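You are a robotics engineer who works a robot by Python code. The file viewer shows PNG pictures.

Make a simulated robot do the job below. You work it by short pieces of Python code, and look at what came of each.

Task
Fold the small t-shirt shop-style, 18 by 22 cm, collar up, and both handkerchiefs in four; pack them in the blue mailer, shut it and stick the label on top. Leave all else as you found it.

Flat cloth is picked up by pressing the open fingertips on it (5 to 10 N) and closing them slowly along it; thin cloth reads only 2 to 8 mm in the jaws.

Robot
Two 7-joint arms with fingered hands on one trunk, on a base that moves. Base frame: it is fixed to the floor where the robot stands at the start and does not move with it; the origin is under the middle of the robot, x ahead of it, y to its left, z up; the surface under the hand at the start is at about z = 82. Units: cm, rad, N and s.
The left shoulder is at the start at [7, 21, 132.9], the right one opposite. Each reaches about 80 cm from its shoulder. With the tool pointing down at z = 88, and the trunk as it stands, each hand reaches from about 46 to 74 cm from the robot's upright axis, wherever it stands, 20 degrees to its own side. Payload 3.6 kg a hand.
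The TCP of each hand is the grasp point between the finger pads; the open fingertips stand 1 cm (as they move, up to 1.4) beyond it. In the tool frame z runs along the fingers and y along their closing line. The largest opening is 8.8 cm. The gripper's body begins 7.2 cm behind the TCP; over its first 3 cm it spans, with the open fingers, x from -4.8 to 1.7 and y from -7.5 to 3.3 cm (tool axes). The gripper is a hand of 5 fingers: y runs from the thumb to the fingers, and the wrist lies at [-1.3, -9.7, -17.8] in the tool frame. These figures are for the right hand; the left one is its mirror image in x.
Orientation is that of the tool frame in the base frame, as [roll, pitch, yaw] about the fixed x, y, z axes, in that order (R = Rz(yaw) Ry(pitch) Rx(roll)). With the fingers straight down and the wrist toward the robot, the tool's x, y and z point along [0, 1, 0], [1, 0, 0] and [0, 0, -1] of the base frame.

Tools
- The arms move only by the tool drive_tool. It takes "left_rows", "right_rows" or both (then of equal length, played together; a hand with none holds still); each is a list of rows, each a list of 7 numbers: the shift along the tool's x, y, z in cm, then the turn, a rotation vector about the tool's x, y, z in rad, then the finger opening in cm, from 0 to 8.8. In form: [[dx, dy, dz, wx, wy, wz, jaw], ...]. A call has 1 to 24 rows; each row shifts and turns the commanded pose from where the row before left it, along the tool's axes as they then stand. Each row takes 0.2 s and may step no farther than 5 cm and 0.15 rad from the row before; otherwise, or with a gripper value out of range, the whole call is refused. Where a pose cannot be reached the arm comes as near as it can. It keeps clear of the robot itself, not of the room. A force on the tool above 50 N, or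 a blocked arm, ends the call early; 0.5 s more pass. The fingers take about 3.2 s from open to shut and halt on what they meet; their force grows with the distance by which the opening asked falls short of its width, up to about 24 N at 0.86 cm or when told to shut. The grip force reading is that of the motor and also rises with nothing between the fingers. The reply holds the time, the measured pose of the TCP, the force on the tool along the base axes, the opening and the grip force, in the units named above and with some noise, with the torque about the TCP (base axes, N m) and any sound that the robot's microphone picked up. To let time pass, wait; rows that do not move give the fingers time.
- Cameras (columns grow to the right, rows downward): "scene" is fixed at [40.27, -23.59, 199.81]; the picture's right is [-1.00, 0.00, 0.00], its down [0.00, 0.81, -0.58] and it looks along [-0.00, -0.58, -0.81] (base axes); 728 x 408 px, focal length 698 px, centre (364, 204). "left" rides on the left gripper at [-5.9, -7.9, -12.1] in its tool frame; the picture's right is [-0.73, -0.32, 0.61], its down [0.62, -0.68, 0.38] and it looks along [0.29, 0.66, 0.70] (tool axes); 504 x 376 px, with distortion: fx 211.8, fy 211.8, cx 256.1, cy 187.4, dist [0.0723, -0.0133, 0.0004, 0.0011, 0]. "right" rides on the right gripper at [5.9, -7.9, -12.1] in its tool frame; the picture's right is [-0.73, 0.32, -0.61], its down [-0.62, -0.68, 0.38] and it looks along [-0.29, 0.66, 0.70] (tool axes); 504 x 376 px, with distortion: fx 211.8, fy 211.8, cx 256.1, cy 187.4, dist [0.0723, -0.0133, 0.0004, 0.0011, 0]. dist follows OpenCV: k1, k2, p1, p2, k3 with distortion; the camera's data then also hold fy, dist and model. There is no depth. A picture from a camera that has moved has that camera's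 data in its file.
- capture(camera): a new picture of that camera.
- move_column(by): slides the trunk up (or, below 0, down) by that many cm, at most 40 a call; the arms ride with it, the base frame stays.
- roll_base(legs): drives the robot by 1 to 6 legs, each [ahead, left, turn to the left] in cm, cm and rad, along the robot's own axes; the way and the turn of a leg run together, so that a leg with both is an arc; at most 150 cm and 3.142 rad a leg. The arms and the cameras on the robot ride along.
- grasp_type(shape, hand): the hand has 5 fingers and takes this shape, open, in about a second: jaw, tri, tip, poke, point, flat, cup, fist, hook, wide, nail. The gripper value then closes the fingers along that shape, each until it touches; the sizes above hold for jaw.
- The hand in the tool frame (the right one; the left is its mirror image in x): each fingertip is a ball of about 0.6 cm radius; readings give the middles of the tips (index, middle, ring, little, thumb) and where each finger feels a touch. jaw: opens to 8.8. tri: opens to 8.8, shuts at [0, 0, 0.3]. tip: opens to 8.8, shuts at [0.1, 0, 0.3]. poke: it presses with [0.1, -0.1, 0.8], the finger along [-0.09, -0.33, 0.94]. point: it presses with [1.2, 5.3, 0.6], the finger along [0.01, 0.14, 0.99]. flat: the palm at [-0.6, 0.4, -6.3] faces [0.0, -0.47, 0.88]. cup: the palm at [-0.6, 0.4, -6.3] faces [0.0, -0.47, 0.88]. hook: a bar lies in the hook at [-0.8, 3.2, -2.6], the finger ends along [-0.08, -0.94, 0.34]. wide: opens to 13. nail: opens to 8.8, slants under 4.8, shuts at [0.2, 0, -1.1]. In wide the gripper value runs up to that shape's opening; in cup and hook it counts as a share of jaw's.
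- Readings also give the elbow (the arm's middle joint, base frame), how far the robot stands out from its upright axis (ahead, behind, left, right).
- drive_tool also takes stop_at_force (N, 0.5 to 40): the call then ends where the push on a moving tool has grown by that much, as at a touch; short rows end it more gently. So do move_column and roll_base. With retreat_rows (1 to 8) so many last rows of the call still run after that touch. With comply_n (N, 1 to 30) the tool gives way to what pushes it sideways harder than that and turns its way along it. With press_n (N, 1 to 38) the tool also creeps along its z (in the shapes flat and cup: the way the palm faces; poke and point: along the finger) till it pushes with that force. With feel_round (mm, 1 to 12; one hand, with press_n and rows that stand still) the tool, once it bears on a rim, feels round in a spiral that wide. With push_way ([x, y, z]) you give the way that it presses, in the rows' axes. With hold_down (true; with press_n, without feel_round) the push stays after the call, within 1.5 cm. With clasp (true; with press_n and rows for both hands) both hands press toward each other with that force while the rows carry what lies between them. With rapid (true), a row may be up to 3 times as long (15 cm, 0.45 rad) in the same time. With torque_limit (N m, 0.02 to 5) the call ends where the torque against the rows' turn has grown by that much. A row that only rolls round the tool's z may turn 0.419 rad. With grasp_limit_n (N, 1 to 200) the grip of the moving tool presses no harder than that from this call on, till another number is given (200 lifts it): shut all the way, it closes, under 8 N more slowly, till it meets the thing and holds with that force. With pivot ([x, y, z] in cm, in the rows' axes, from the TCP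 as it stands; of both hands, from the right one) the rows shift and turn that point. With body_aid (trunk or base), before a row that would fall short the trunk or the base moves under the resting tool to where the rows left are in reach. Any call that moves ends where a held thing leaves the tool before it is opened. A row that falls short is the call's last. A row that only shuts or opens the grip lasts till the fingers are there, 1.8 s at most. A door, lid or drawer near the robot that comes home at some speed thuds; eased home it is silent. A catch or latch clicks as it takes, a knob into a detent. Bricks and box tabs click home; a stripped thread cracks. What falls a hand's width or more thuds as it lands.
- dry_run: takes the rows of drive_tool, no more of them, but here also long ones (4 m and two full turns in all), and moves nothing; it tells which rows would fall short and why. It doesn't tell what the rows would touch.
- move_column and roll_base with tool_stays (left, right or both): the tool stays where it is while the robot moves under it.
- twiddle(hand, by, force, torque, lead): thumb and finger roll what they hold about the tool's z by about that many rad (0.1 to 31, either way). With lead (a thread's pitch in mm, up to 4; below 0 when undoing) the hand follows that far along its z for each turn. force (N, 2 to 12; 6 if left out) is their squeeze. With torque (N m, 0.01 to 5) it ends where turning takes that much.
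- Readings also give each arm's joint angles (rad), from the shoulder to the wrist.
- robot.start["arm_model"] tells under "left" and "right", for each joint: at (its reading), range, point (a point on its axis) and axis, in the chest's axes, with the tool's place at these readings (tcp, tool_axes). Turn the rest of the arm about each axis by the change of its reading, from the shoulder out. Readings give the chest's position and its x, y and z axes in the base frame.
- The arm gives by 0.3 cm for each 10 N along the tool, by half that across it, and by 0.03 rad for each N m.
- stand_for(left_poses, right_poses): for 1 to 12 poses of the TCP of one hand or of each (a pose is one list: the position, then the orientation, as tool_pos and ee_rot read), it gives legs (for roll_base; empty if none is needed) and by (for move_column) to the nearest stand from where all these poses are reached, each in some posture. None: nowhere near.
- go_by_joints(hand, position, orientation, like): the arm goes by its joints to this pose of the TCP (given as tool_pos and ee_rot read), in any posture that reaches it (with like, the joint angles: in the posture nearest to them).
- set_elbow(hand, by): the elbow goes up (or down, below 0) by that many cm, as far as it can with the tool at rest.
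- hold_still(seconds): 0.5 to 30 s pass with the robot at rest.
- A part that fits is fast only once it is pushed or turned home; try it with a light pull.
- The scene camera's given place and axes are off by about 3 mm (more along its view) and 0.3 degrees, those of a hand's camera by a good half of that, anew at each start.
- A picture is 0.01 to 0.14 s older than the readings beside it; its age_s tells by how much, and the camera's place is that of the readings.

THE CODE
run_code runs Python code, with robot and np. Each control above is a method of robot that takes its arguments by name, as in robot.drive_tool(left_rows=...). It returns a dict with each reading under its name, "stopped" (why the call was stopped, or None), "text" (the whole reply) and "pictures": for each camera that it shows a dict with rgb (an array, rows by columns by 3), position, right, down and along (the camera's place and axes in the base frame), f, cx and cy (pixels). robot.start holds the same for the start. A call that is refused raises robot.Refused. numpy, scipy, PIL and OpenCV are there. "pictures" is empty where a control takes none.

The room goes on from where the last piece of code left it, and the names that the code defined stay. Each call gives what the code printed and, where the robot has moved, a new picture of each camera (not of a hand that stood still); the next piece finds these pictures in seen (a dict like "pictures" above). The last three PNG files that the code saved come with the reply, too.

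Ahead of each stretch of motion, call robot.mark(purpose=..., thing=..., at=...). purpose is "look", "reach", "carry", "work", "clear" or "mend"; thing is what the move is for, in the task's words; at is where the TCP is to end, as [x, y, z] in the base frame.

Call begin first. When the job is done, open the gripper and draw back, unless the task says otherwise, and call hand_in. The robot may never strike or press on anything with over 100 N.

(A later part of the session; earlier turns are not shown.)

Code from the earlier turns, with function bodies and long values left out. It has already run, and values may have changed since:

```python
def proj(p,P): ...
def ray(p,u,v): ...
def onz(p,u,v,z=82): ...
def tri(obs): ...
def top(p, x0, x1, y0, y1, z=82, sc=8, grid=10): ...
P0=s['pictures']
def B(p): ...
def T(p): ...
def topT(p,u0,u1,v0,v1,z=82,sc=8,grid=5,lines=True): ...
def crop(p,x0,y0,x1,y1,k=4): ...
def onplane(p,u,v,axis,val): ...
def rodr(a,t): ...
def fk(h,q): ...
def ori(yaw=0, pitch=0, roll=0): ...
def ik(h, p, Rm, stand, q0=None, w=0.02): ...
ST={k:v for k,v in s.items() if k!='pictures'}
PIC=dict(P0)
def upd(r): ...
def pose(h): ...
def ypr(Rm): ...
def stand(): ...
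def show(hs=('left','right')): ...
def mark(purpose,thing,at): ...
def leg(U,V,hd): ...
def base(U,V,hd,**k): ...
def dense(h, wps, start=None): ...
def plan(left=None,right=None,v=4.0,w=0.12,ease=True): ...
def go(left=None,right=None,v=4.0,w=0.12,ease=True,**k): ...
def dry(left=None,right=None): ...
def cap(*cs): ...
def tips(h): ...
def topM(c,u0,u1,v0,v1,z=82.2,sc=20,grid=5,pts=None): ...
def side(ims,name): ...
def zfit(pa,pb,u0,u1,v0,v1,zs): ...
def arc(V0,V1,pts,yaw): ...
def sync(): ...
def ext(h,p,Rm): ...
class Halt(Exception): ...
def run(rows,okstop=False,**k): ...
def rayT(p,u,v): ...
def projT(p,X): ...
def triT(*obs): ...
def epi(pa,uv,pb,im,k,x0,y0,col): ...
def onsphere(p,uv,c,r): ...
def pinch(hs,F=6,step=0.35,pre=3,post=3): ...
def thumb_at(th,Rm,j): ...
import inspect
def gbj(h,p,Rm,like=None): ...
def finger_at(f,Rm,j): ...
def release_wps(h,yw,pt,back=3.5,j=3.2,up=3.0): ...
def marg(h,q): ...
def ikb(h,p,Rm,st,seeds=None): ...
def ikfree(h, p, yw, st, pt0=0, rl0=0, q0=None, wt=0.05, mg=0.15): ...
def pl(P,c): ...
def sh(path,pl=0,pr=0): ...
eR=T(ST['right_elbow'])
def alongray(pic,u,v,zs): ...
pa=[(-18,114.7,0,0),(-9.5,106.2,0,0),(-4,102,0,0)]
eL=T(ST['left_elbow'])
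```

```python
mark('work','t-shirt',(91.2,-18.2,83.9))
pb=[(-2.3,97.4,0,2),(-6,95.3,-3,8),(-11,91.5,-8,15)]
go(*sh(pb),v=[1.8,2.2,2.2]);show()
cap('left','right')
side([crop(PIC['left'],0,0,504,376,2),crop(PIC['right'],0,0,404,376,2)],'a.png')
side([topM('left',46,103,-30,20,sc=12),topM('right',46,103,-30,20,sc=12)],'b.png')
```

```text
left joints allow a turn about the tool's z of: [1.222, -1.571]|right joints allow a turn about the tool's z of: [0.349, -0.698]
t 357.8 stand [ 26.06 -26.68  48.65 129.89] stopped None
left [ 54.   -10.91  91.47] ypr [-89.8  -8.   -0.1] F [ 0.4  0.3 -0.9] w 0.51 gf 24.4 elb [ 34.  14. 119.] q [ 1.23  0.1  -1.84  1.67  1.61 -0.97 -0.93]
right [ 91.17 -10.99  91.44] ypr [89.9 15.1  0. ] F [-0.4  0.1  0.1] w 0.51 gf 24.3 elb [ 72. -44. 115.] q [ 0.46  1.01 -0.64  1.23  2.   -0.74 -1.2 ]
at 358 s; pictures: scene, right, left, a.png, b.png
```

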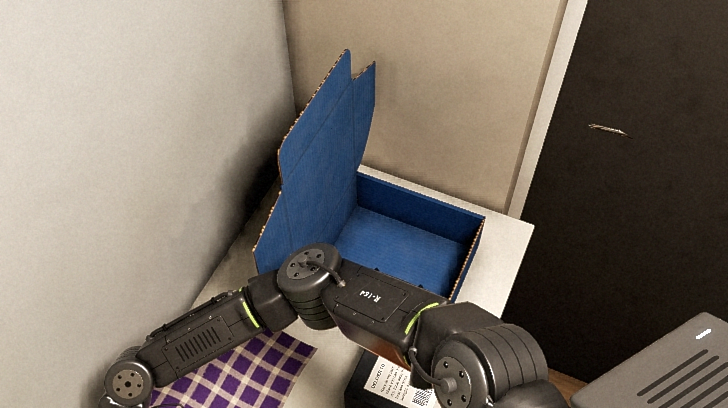

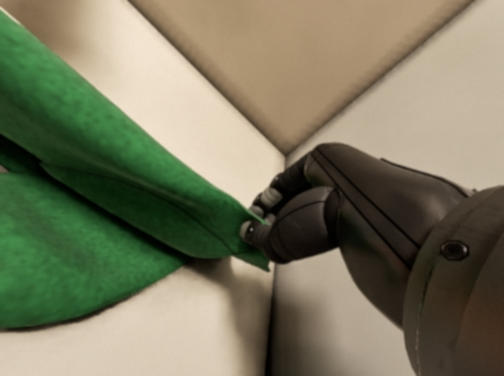

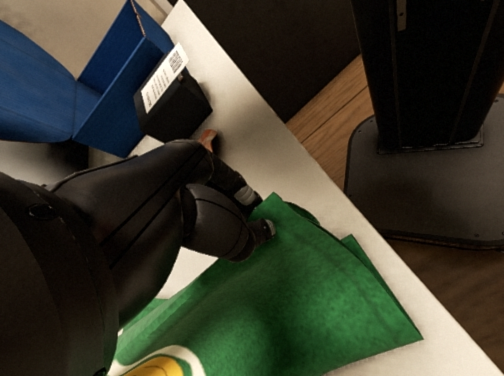

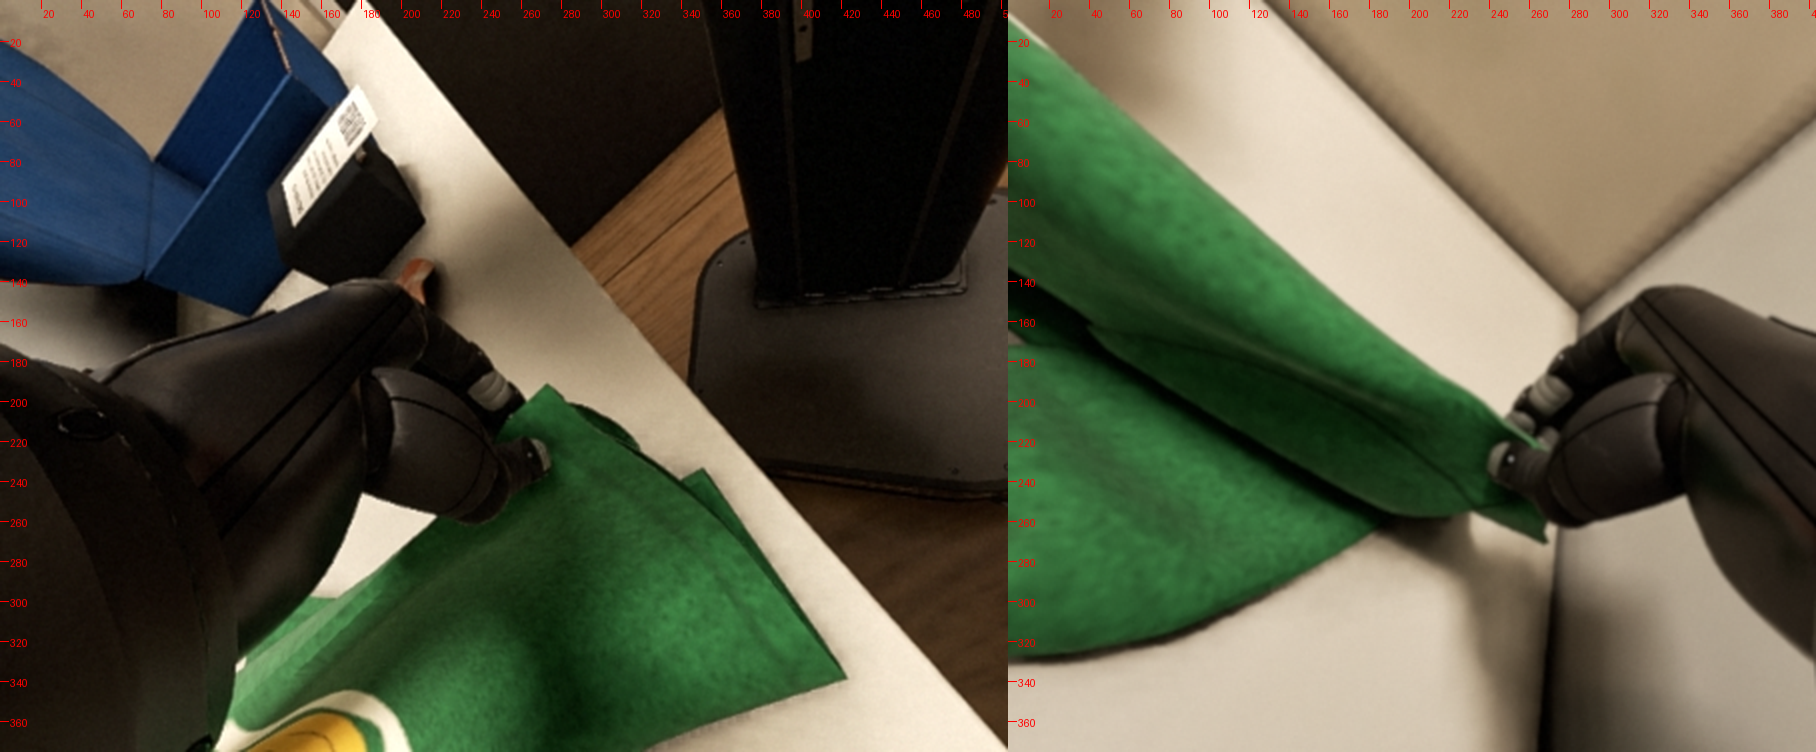

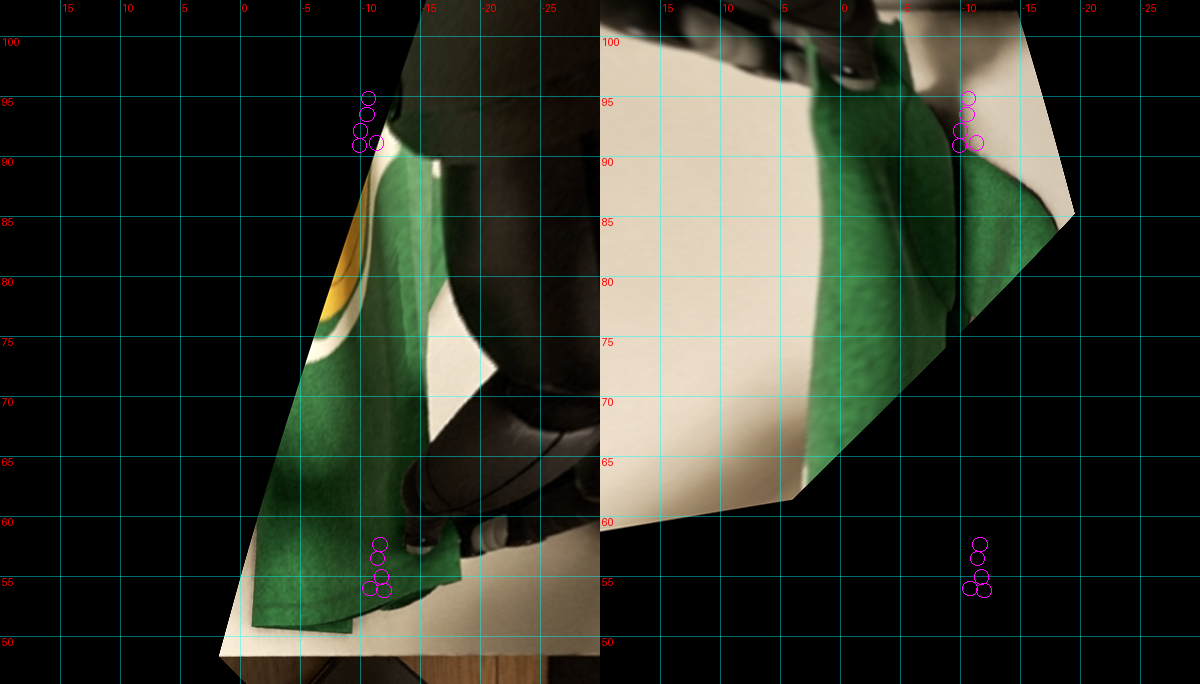

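```python
pb=[(-14.8,87.8,-12,20),(-17.5,84.0,-15,24)]
dry(*sh(pb))
go(*sh(pb),v=[2.0,1.6]);show()
cap('left','right')
side([crop(PIC['left'],100,0,504,376,2),crop(PIC['right'],0,0,404,376,2)],'a.png')
side([topM('left',46,103,-30,20,sc=12),topM('right',46,103,-30,20,sc=12)],'b.png')
```

```text
every row is in reach
left fingertips at the last pose, as now bent (base frame): [[40.9, -39.6, 83.4], [42.0, -39.9, 83.6], [43.5, -40.2, 83.8], [44.4, -41.0, 84.8], [41.5, -38.7, 84.0]]
right fingertips at the last pose, as now bent (base frame): [[75.4, -53.4, 84.1], [76.5, -54.0, 84.1], [77.5, -55.1, 84.2], [78.5, -55.9, 85.1], [75.0, -54.7, 83.9]]
left joints allow a turn about the tool's z of: [0.698, -2.094]|right joints allow a turn about the tool's z of: [1.222, -0.349]
t 359.8 stand [ 26.06 -26.68  48.65 129.9 ] stopped None
left [ 54.04 -17.56  84.03] ypr [-90.  -15.1   0.1] F [ 0.5 -0.1 -0.7] w 0.51 gf 23.9 elb [ 35.   7. 112.] q [ 0.94 -0.08 -1.83  1.48  1.22 -1.08 -0.8 ]
right [ 91.19 -17.51  84.  ] ypr [90.1 23.6  0. ] F [-0.2 -0.4  0.5] w 0.48 gf 24.4 elb [ 69. -44. 110.] q [ 0.26  0.86 -0.39  0.89  2.27 -0.93 -1.76]
at 360 s; pictures: scene, right, left, a.png, b.png
```

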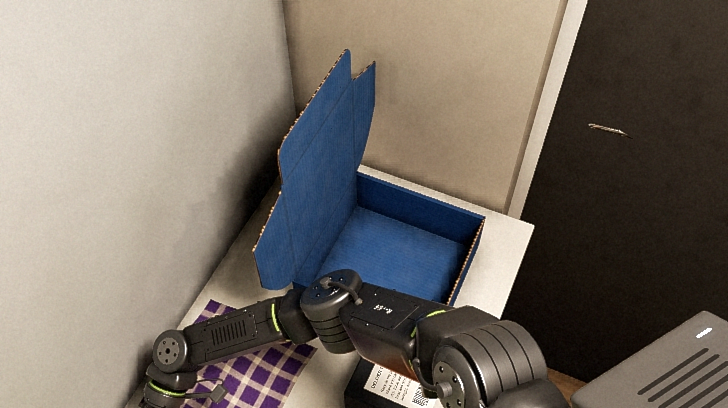

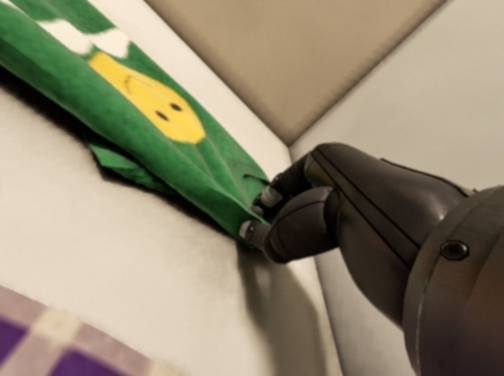

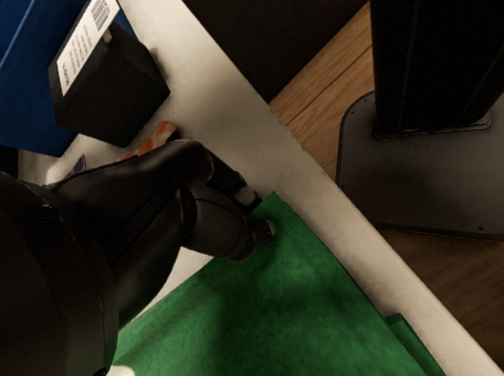

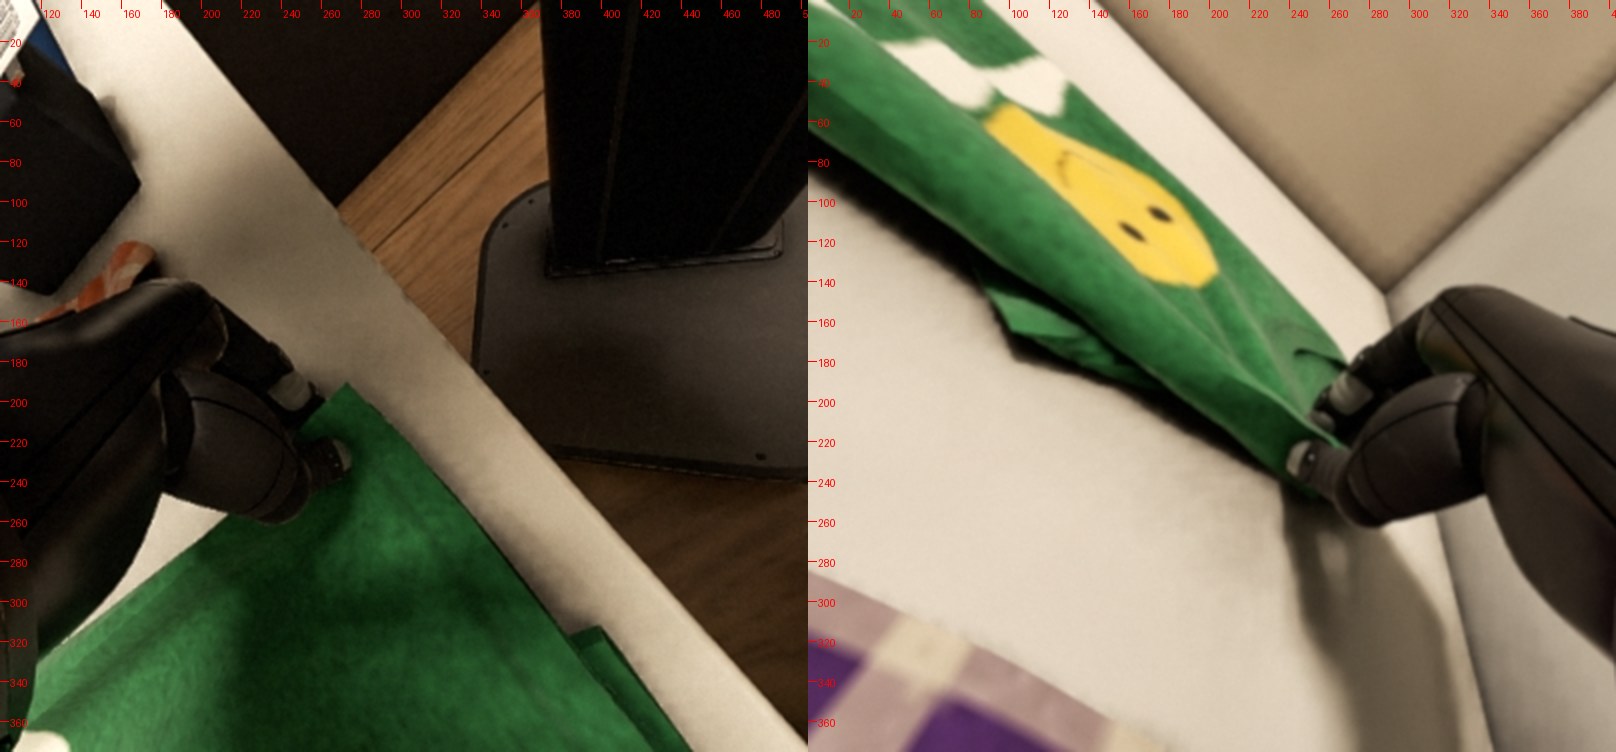

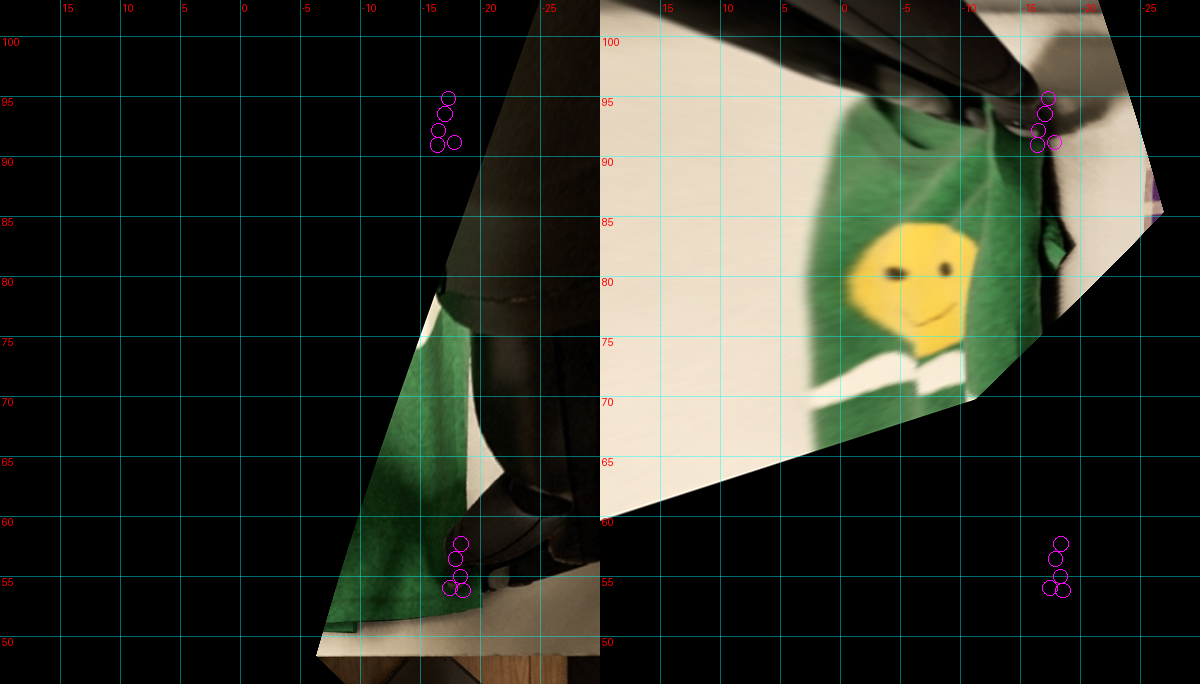

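```python
mark('clear','t-shirt',(91.2,-21,87))
WR=release_wps('right',90,24,back=3.8,j=3.4,up=3.0)
p,Rm=pose('left');f0=p-finger_at([0,0,0],Rm,0);f1=f0+[0,-0.3,-0.1];print(f0)
o=lambda a:ori(-90,a)
WL=[(finger_at(f1,o(-15),1.2),o(-15),1.2),(finger_at(f1+[0,-0.6,0],o(-14),3.2),o(-14),3.2),(finger_at(f1+[0,-3.8,0.2],o(-10),3.4),o(-10),3.4),(finger_at(f1+[0,-4.5,3.0],o(-5),3.4),o(-5),3.4)]
go(WL[:1],WR[:1],v=0.3,okstop=True)
go(WL[1:],WR[1:],v=[0.35,1.2,1.5],okstop=True)
show()
cap('left','right')
side([crop(PIC['left'],100,0,504,376,2),crop(PIC['right'],0,0,404,376,2)],'a.png')
side([topM('left',46,103,-30,20,sc=12),topM('right',46,103,-30,20,sc=12)],'b.png')
```

```text
[ 54.04 -18.06  83.58]
left joints allow a turn about the tool's z of: [0.698, -2.094]|right joints allow a turn about the tool's z of: [1.222, -0.349]
left joints allow a turn about the tool's z of: [0.698, -1.92]|right joints allow a turn about the tool's z of: [0.524, -0.698]
t 362.9 stand [ 26.06 -26.68  48.65 129.93] stopped None
left [ 54.04 -20.61  86.98] ypr [-90.1  -5.    0. ] F [ 0.5  0.1 -1.4] w 3.23 gf 0.2 elb [ 33.   6. 108.] q [ 0.79 -0.04 -1.61  1.54  1.22 -1.17 -0.91]
right [ 91.14 -20.89  87.04] ypr [89.5 12.2  0.2] F [-0.2  0.2  0. ] w 3.32 gf 0.0 elb [ 70. -49. 116.] q [ 0.2   1.1  -0.51  1.17  2.2  -0.78 -1.47]
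at 363 s; pictures: scene, right, left, a.png, b.png
```

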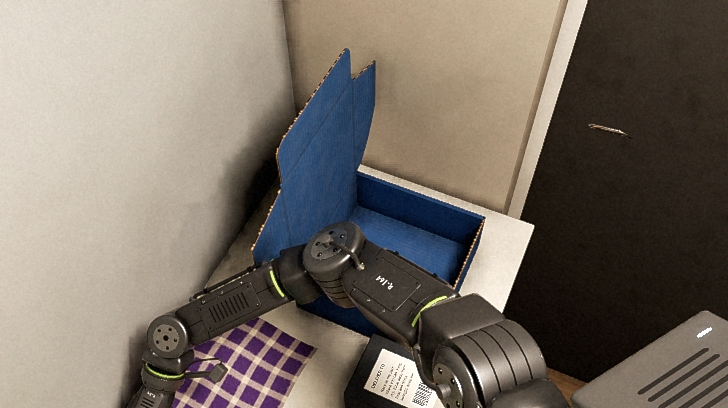

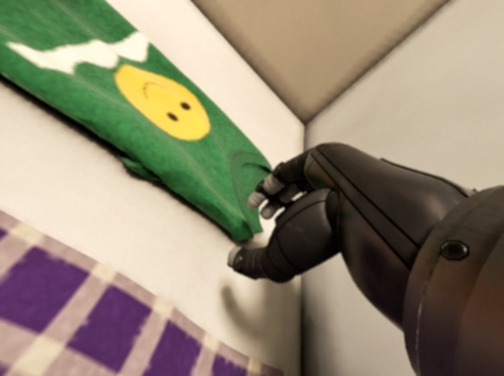

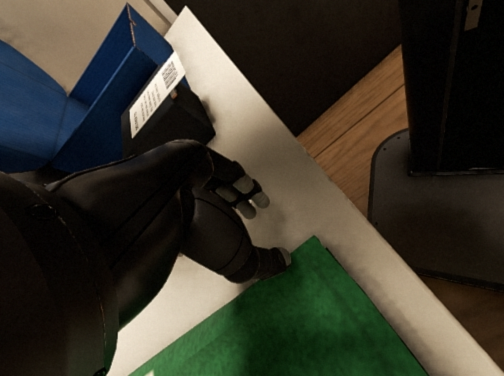

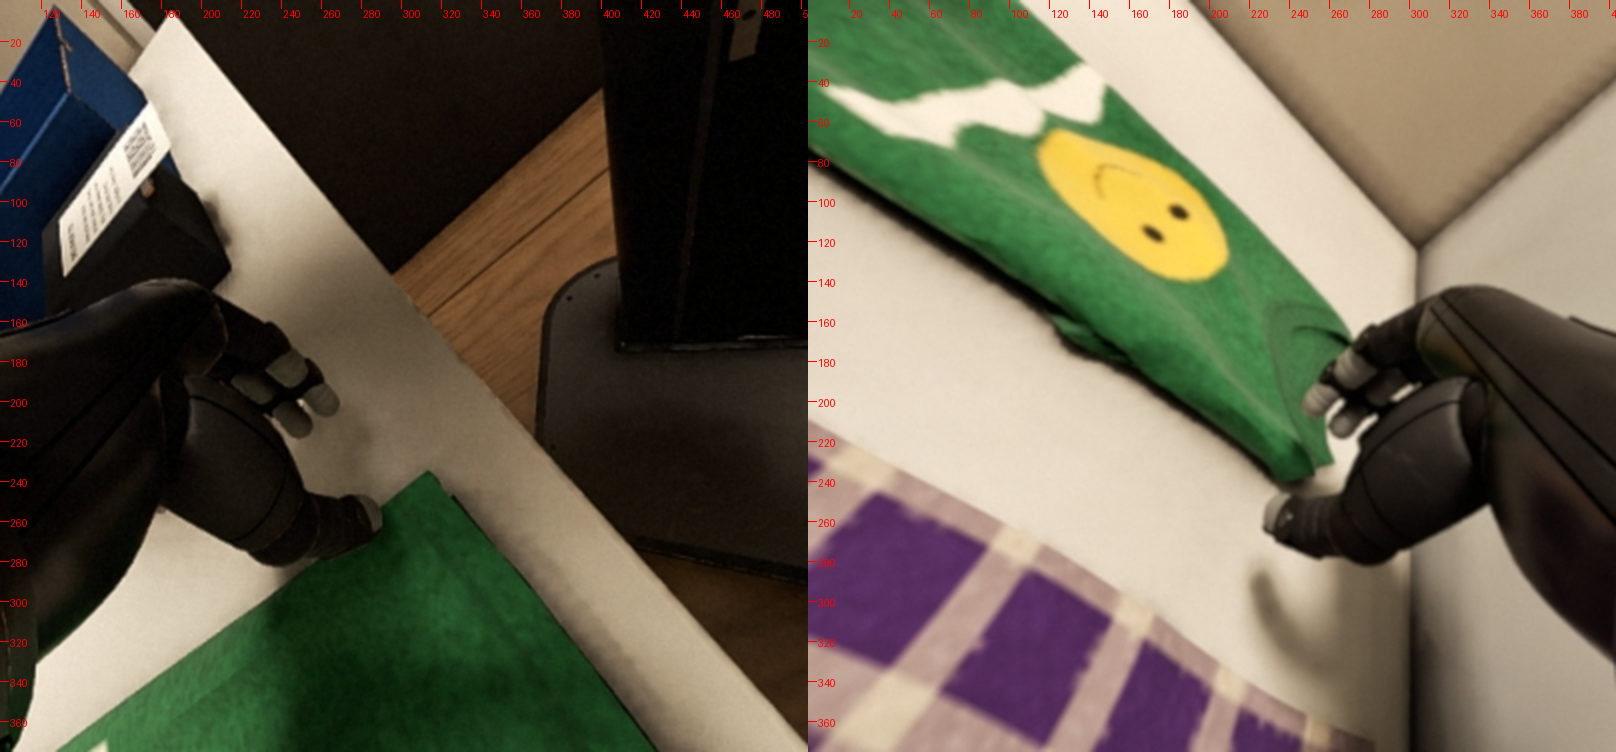

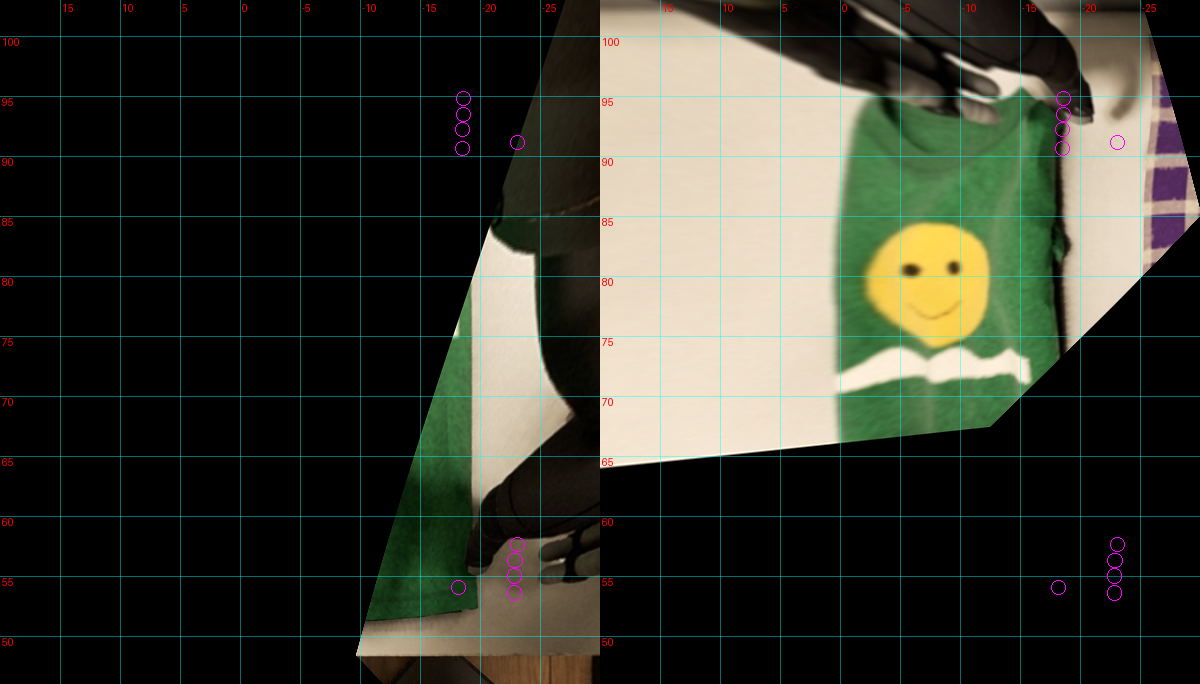

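```python
mark('reach','t-shirt',(73,-3.5,83.5))
L=[((55.5,-17,91),ori(-80,-2),4.5),((61,-5,94),ori(-40,3),5.8)]
R=[((89,-21,91),ori(82,8),4.5),((79,-22,95),ori(45,5),5.8)]
dry(L,R)
go(L,R,v=4.5,w=0.14);show()
r=base(17.5,-26,10,tool_stays='both');show()
cap('left','right')
side([topM('left',46,103,-30,10,sc=14,z=82.8),topM('right',46,103,-30,10,sc=14,z=82.8)],'b.png')
```

```text
every row is in reach
left fingertips at the last pose, as now bent (base frame): [[53.7, -32.6, 93.6], [54.9, -32.0, 93.7], [56.2, -31.4, 94.0], [57.4, -31.0, 95.0], [52.1, -28.2, 93.6]]
right fingertips at the last pose, as now bent (base frame): [[64.3, -52.1, 94.9], [64.8, -53.5, 94.9], [65.2, -54.7, 95.2], [65.8, -55.9, 96.2], [60.1, -54.2, 94.6]]
left joints allow a turn about the tool's z of: [1.745, -1.047]|right joints allow a turn about the tool's z of: [0.698, -5.585]
t 365.2 stand [ 26.06 -26.68  48.65 129.93] stopped None
left [60.99 -4.98 93.93] ypr [-40.1   3.   -0.3] F [-0.3 -1.1 -0.5] w 5.76 gf 0.0 elb [ 26.  13. 110.] q [ 0.81  0.26 -1.27  1.7   1.05 -1.02 -0.32]
right [ 79.05 -21.99  95.05] ypr [45.3  5.1  0.2] F [ 0.5 -0.2 -0.4] w 5.72 gf 0.0 elb [ 71. -54. 130.] q [ 0.13  1.63 -0.89  2.24  0.13 -0.66  1.55]
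t 371.5 stand [ 17.62 -25.74   9.63 129.95] stopped None
left [61.04 -5.01 93.88] ypr [-40.2   3.1  -0.4] F [ 0.1 -1.3 -0.5] w 5.76 gf 0.0 elb [ 30.  20. 114.] q [ 0.61  0.9  -1.    1.96  0.95 -0.85  0.04]
right [ 79.02 -22.11  95.04] ypr [45.   5.1  0. ] F [ 0.  -0.1  0.2] w 5.72 gf 0.0 elb [ 53. -53. 113.] q [ 0.88  0.48 -1.06  1.42  0.82 -0.87  0.2 ]
at 372 s; pictures: scene, right, left, b.png
```

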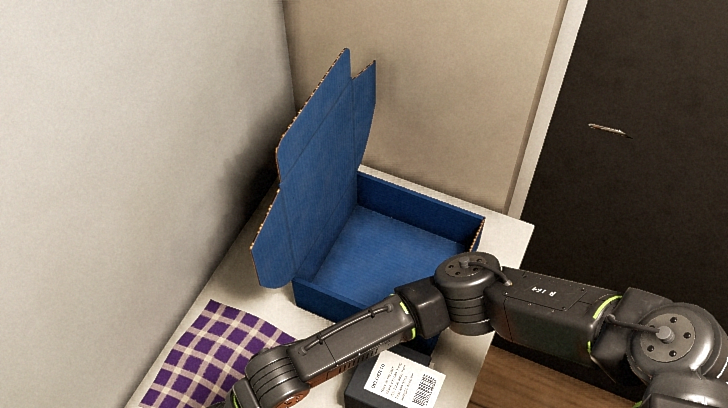

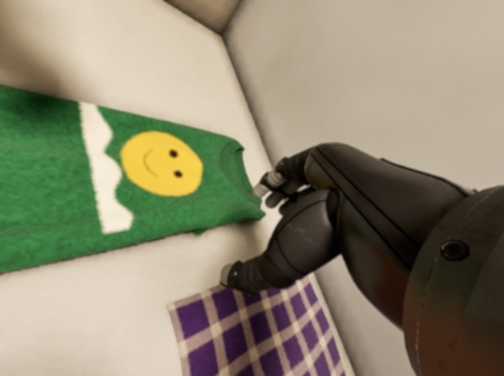

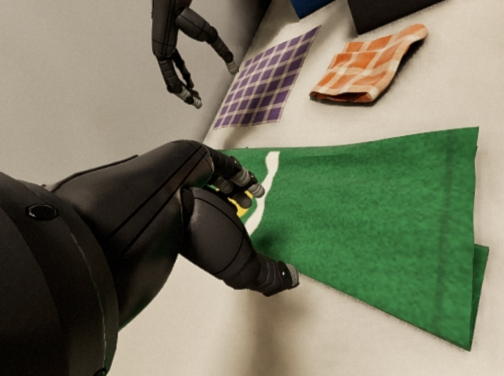

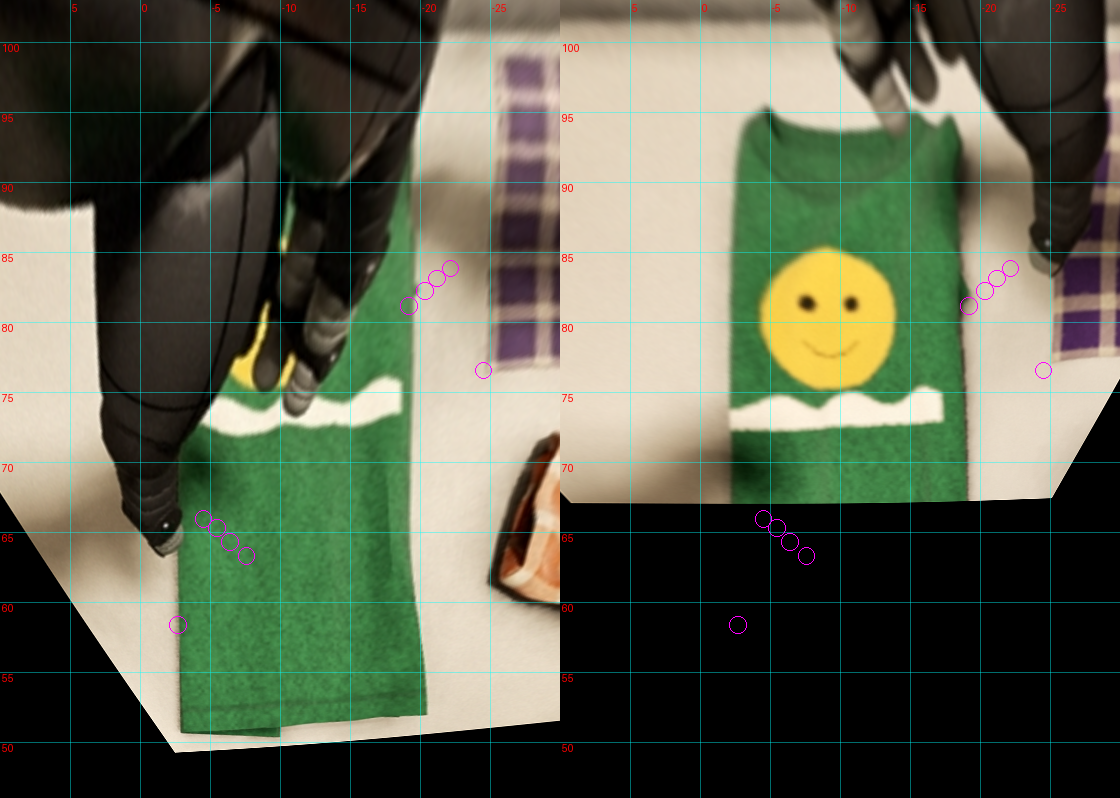

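```python
for yw,rl in((8,4),(11,4),(14,4),(14,0)):
    print(yw,rl);r=robot.dry_run
    dry([((73,-4.6,88),ori(-yw,0,-rl),5.8),((73,-4.6,83.2),ori(-yw,0,-rl),5.8)],[((73,-17.1,88),ori(yw,0,rl),5.8),((73,-17.1,83.2),ori(yw,0,rl),5.8)])
cap('scene')
side([crop(P0['scene'],230,30,500,330,3),crop(PIC['scene'],230,30,500,330,3)],'a.png')
```

```text
8 4
every row is in reach
left fingertips at the last pose, as now bent (base frame): [[66.7, -37.5, 82.9], [67.5, -36.2, 82.9], [68.3, -35.2, 83.1], [69.1, -34.0, 84.0], [61.2, -33.2, 82.9]]
right fingertips at the last pose, as now bent (base frame): [[62.4, -47.0, 82.9], [61.9, -48.5, 82.8], [61.6, -49.7, 82.9], [61.1, -50.9, 83.9], [55.5, -45.6, 83.0]]
11 4
every row is in reach
left fingertips at the last pose, as now bent (base frame): [[66.6, -37.6, 82.9], [67.5, -36.4, 82.9], [68.3, -35.4, 83.1], [69.1, -34.3, 84.0], [61.3, -33.1, 82.9]]
right fingertips at the last pose, as now bent (base frame): [[62.4, -46.8, 82.9], [62.0, -48.3, 82.8], [61.8, -49.6, 82.9], [61.3, -50.8, 83.9], [55.5, -45.7, 83.0]]
14 4
every row is in reach
left fingertips at the last pose, as now bent (base frame): [[66.4, -37.7, 82.9], [67.4, -36.6, 82.9], [68.3, -35.6, 83.1], [69.2, -34.5, 84.0], [61.5, -32.9, 82.9]]
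right fingertips at the last pose, as now bent (base frame): [[62.4, -46.7, 82.9], [62.1, -48.1, 82.8], [62.0, -49.4, 82.9], [61.5, -50.7, 83.9], [55.4, -45.9, 83.0]]
14 0
every row is in reach
left fingertips at the last pose, as now bent (base frame): [[66.5, -37.7, 82.8], [67.4, -36.5, 82.9], [68.3, -35.6, 83.2], [69.1, -34.6, 84.2], [61.5, -32.9, 82.9]]
right fingertips at the last pose, as now bent (base frame): [[62.4, -46.7, 82.9], [62.1, -48.2, 82.9], [62.0, -49.5, 83.1], [61.5, -50.6, 84.2], [55.4, -45.9, 83.0]]
at 372 s; pictures: scene, a.png
```

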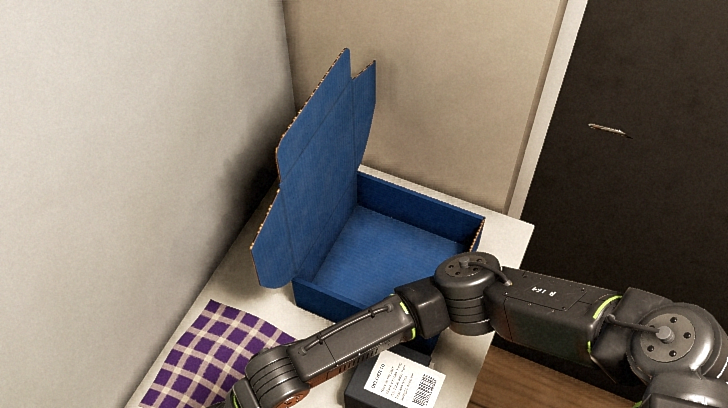

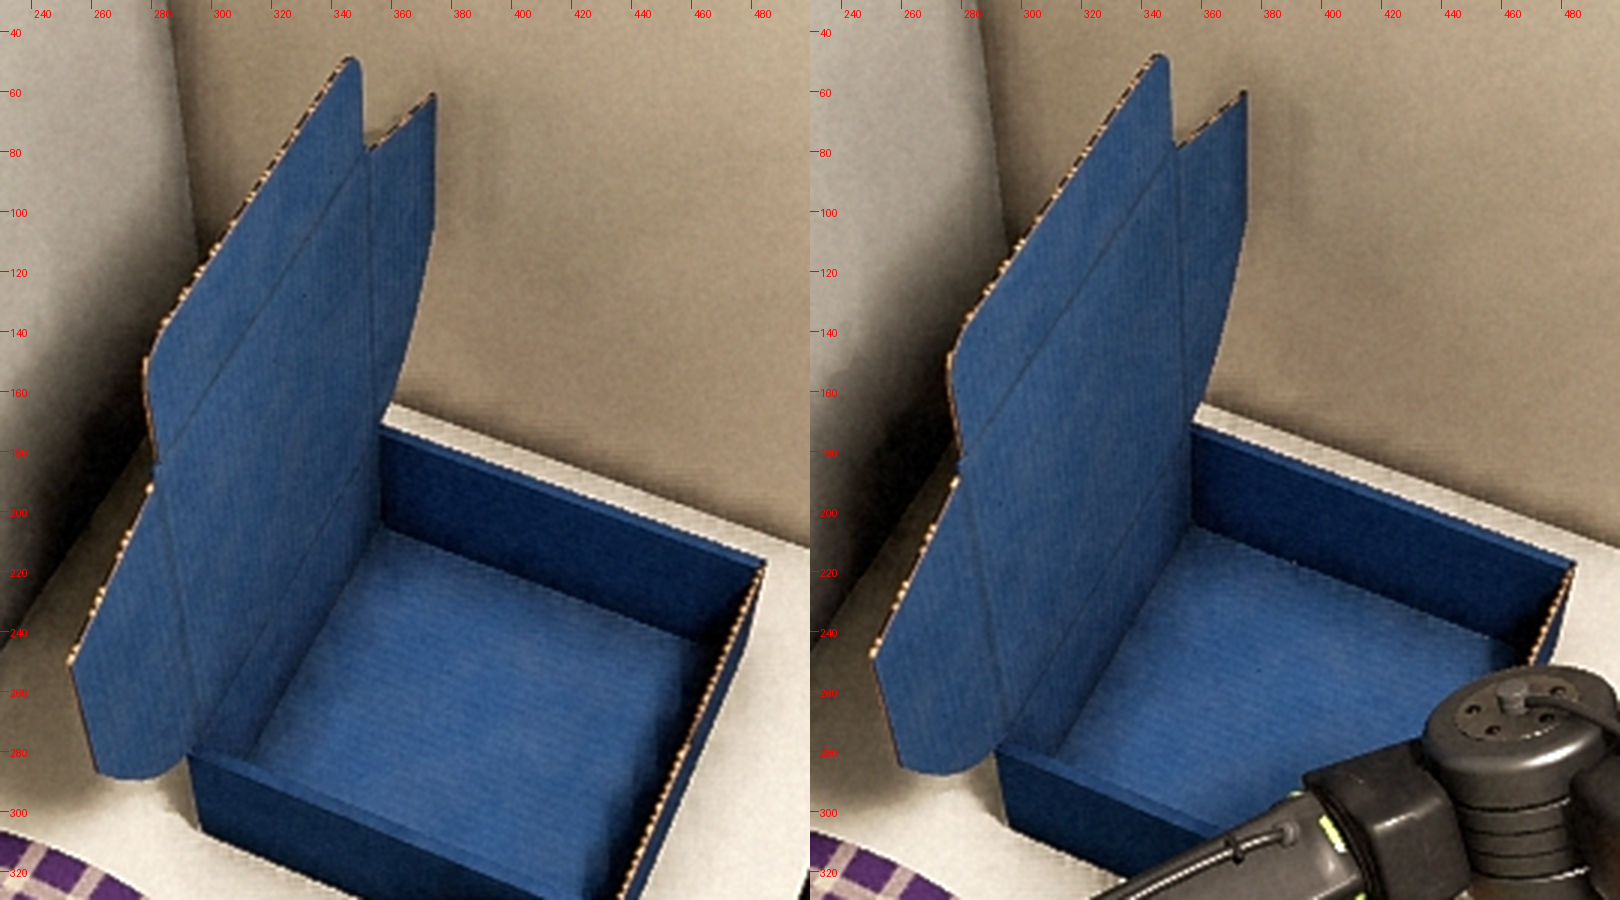

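```python
oL=lambda p:ori(-13,p,-4);oR=lambda p:ori(13,p,4)
L=[((69,-3.8,90),ori(-22,1,-3),5.8),((73,-4.8,86),oL(-0.5),5.8),((73,-4.85,83.9),oL(-0.7),5.8)]
R=[((75,-19.5,90),ori(24,1,3),5.8),((73,-17.0,86),oR(-0.5),5.8),((73,-16.95,83.9),oR(-0.7),5.8)]
go(L,R,v=[4.5,3,1.5],w=0.14);show()
r=pinch(['left','right'],F=9,step=0.4,pre=4)
cap('left','right')
side([crop(PIC['left'],100,0,504,376,2),crop(PIC['right'],0,0,404,376,2)],'a.png')
```

```text
left joints allow a turn about the tool's z of: [1.047, -1.222]|right joints allow a turn about the tool's z of: [0.698, -1.571]
t 374.1 stand [ 17.63 -25.75   9.63 129.95] stopped None
left [72.96 -4.95 83.89] ypr [-12.9  -0.8  -4. ] F [-1.3 -0.6 -0.2] w 5.76 gf 0.0 elb [ 38.  10. 108.] q [ 0.66  0.45 -0.97  1.27  0.67 -0.79  0.31]
right [ 73.03 -16.99  83.92] ypr [13.1 -0.7  3.9] F [-0.   0.1  0.3] w 5.74 gf 0.1 elb [ 48. -45. 106.] q [ 0.64  0.19 -1.04  1.28  0.17 -1.04  0.97]
left joints allow a turn about the tool's z of: [1.047, -1.222]|right joints allow a turn about the tool's z of: [0.873, -1.571]
t 381.0 stand [ 17.63 -25.75   9.63 129.96] stopped None
left [73.07 -5.26 83.21] ypr [-13.1  -0.3  -4. ] F [ 0.  -2.9  9. ] w 1.12 gf 24.3 elb [ 38.  10. 108.] q [ 0.66  0.43 -0.97  1.23  0.67 -0.76  0.29]
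right [ 73.   -16.9   83.33] ypr [13.1 -0.2  4.2] F [ 0.3  2.2 10.7] w 0.7 gf 23.9 elb [ 48. -45. 106.] q [ 0.63  0.18 -1.04  1.24  0.15 -1.    0.97]
[[-0.51, 1.2, 0.28], [0.87, 1.22, 0.2], [2.29, 0.99, 0.06], [3.63, 0.84, -1.02], [-0.18, -0.49, 0.01]] []
[[0.52, 0.98, 0.33], [-0.95, 0.9, 0.19], [-2.28, 0.74, 0.16], [-3.56, 0.54, -0.96], [0.23, -0.64, 0.15]] []
at 382 s; pictures: scene, right, left, a.png
```

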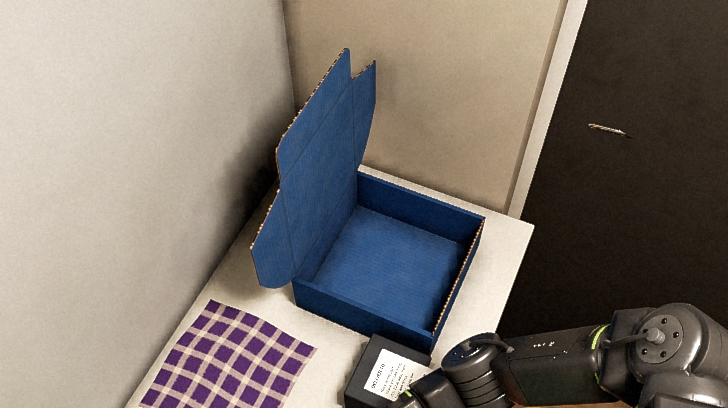

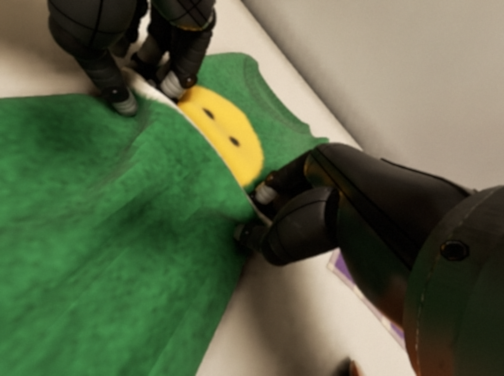

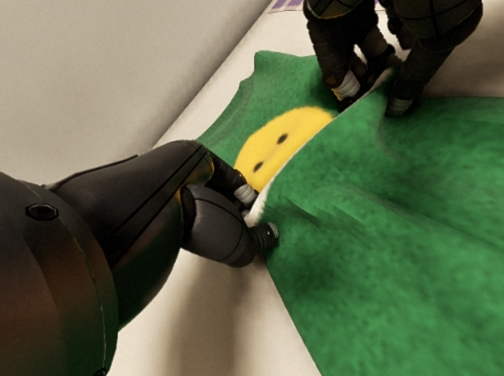

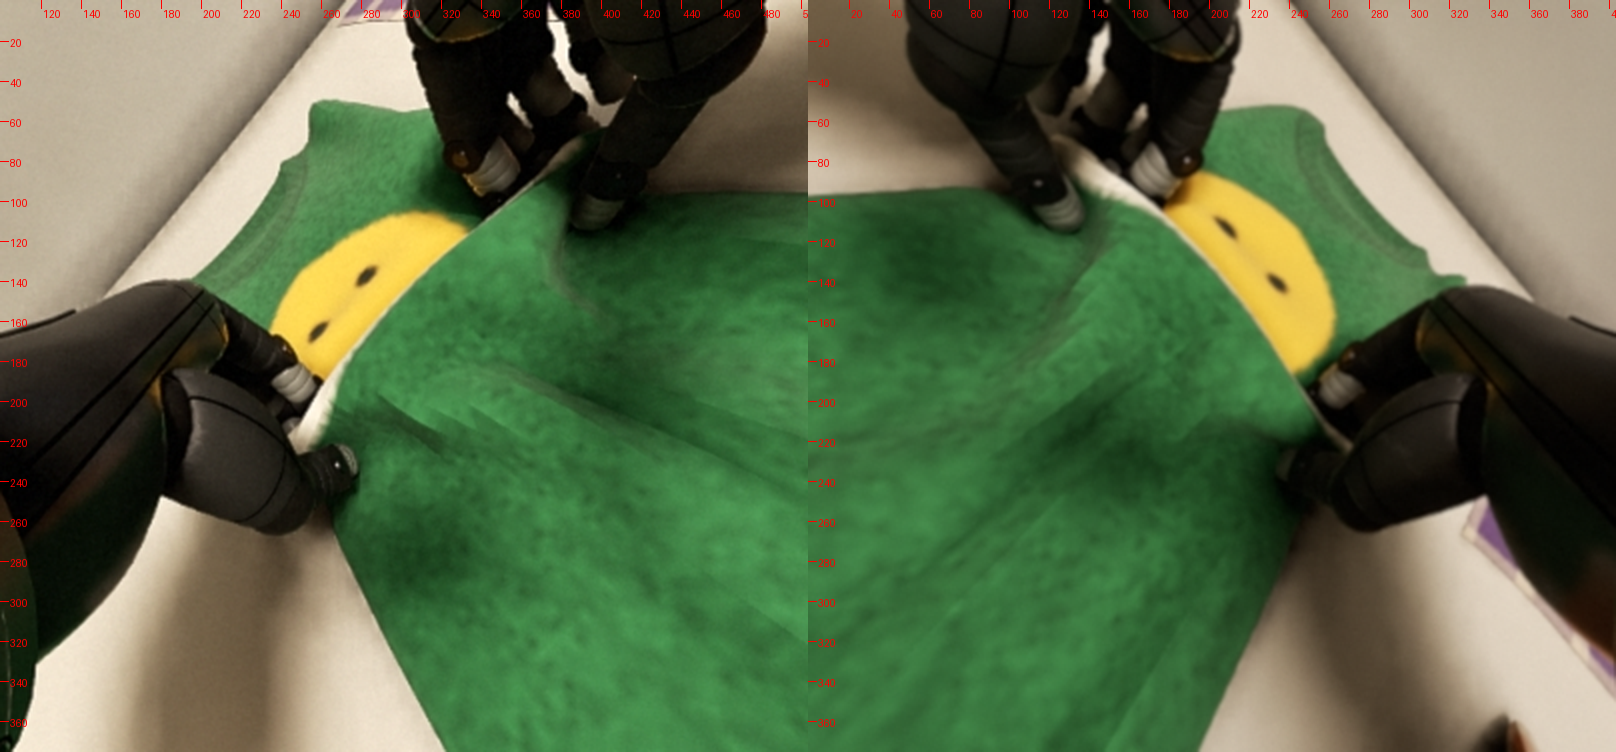

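```python
mark('work','t-shirt',(78,-17,104))
VL,VR=-4.9,-17.1
def hf(path): return [((u,VL,z),oL(p),0) for u,z,p in path],[((u,VR,z),oR(p),0) for u,z,p in path]
go(*hf([(73,89,2)]),v=2.0);show()
cap('left','right')
side([crop(PIC['left'],100,0,504,376,2),crop(PIC['right'],0,0,404,376,2)],'a.png')
```

```text
left joints allow a turn about the tool's z of: [1.396, -0.873]|right joints allow a turn about the tool's z of: [0.524, -1.92]
t 383.3 stand [ 17.63 -25.74   9.63 129.95] stopped None
left [72.93 -4.74 88.48] ypr [-12.8   1.7  -4. ] F [-0.7 -2.2 -1.2] w 0.99 gf 24.3 elb [ 37.  12. 109.] q [ 0.66  0.52 -0.93  1.44  0.65 -0.87  0.37]
right [ 73.01 -17.15  88.5 ] ypr [13.   1.4  4. ] F [ 0.3  1.5 -0.6] w 0.44 gf 23.6 elb [ 48. -47. 106.] q [ 0.64  0.24 -1.01  1.45  0.16 -1.16  0.96]
at 384 s; pictures: scene, right, left, a.png
```

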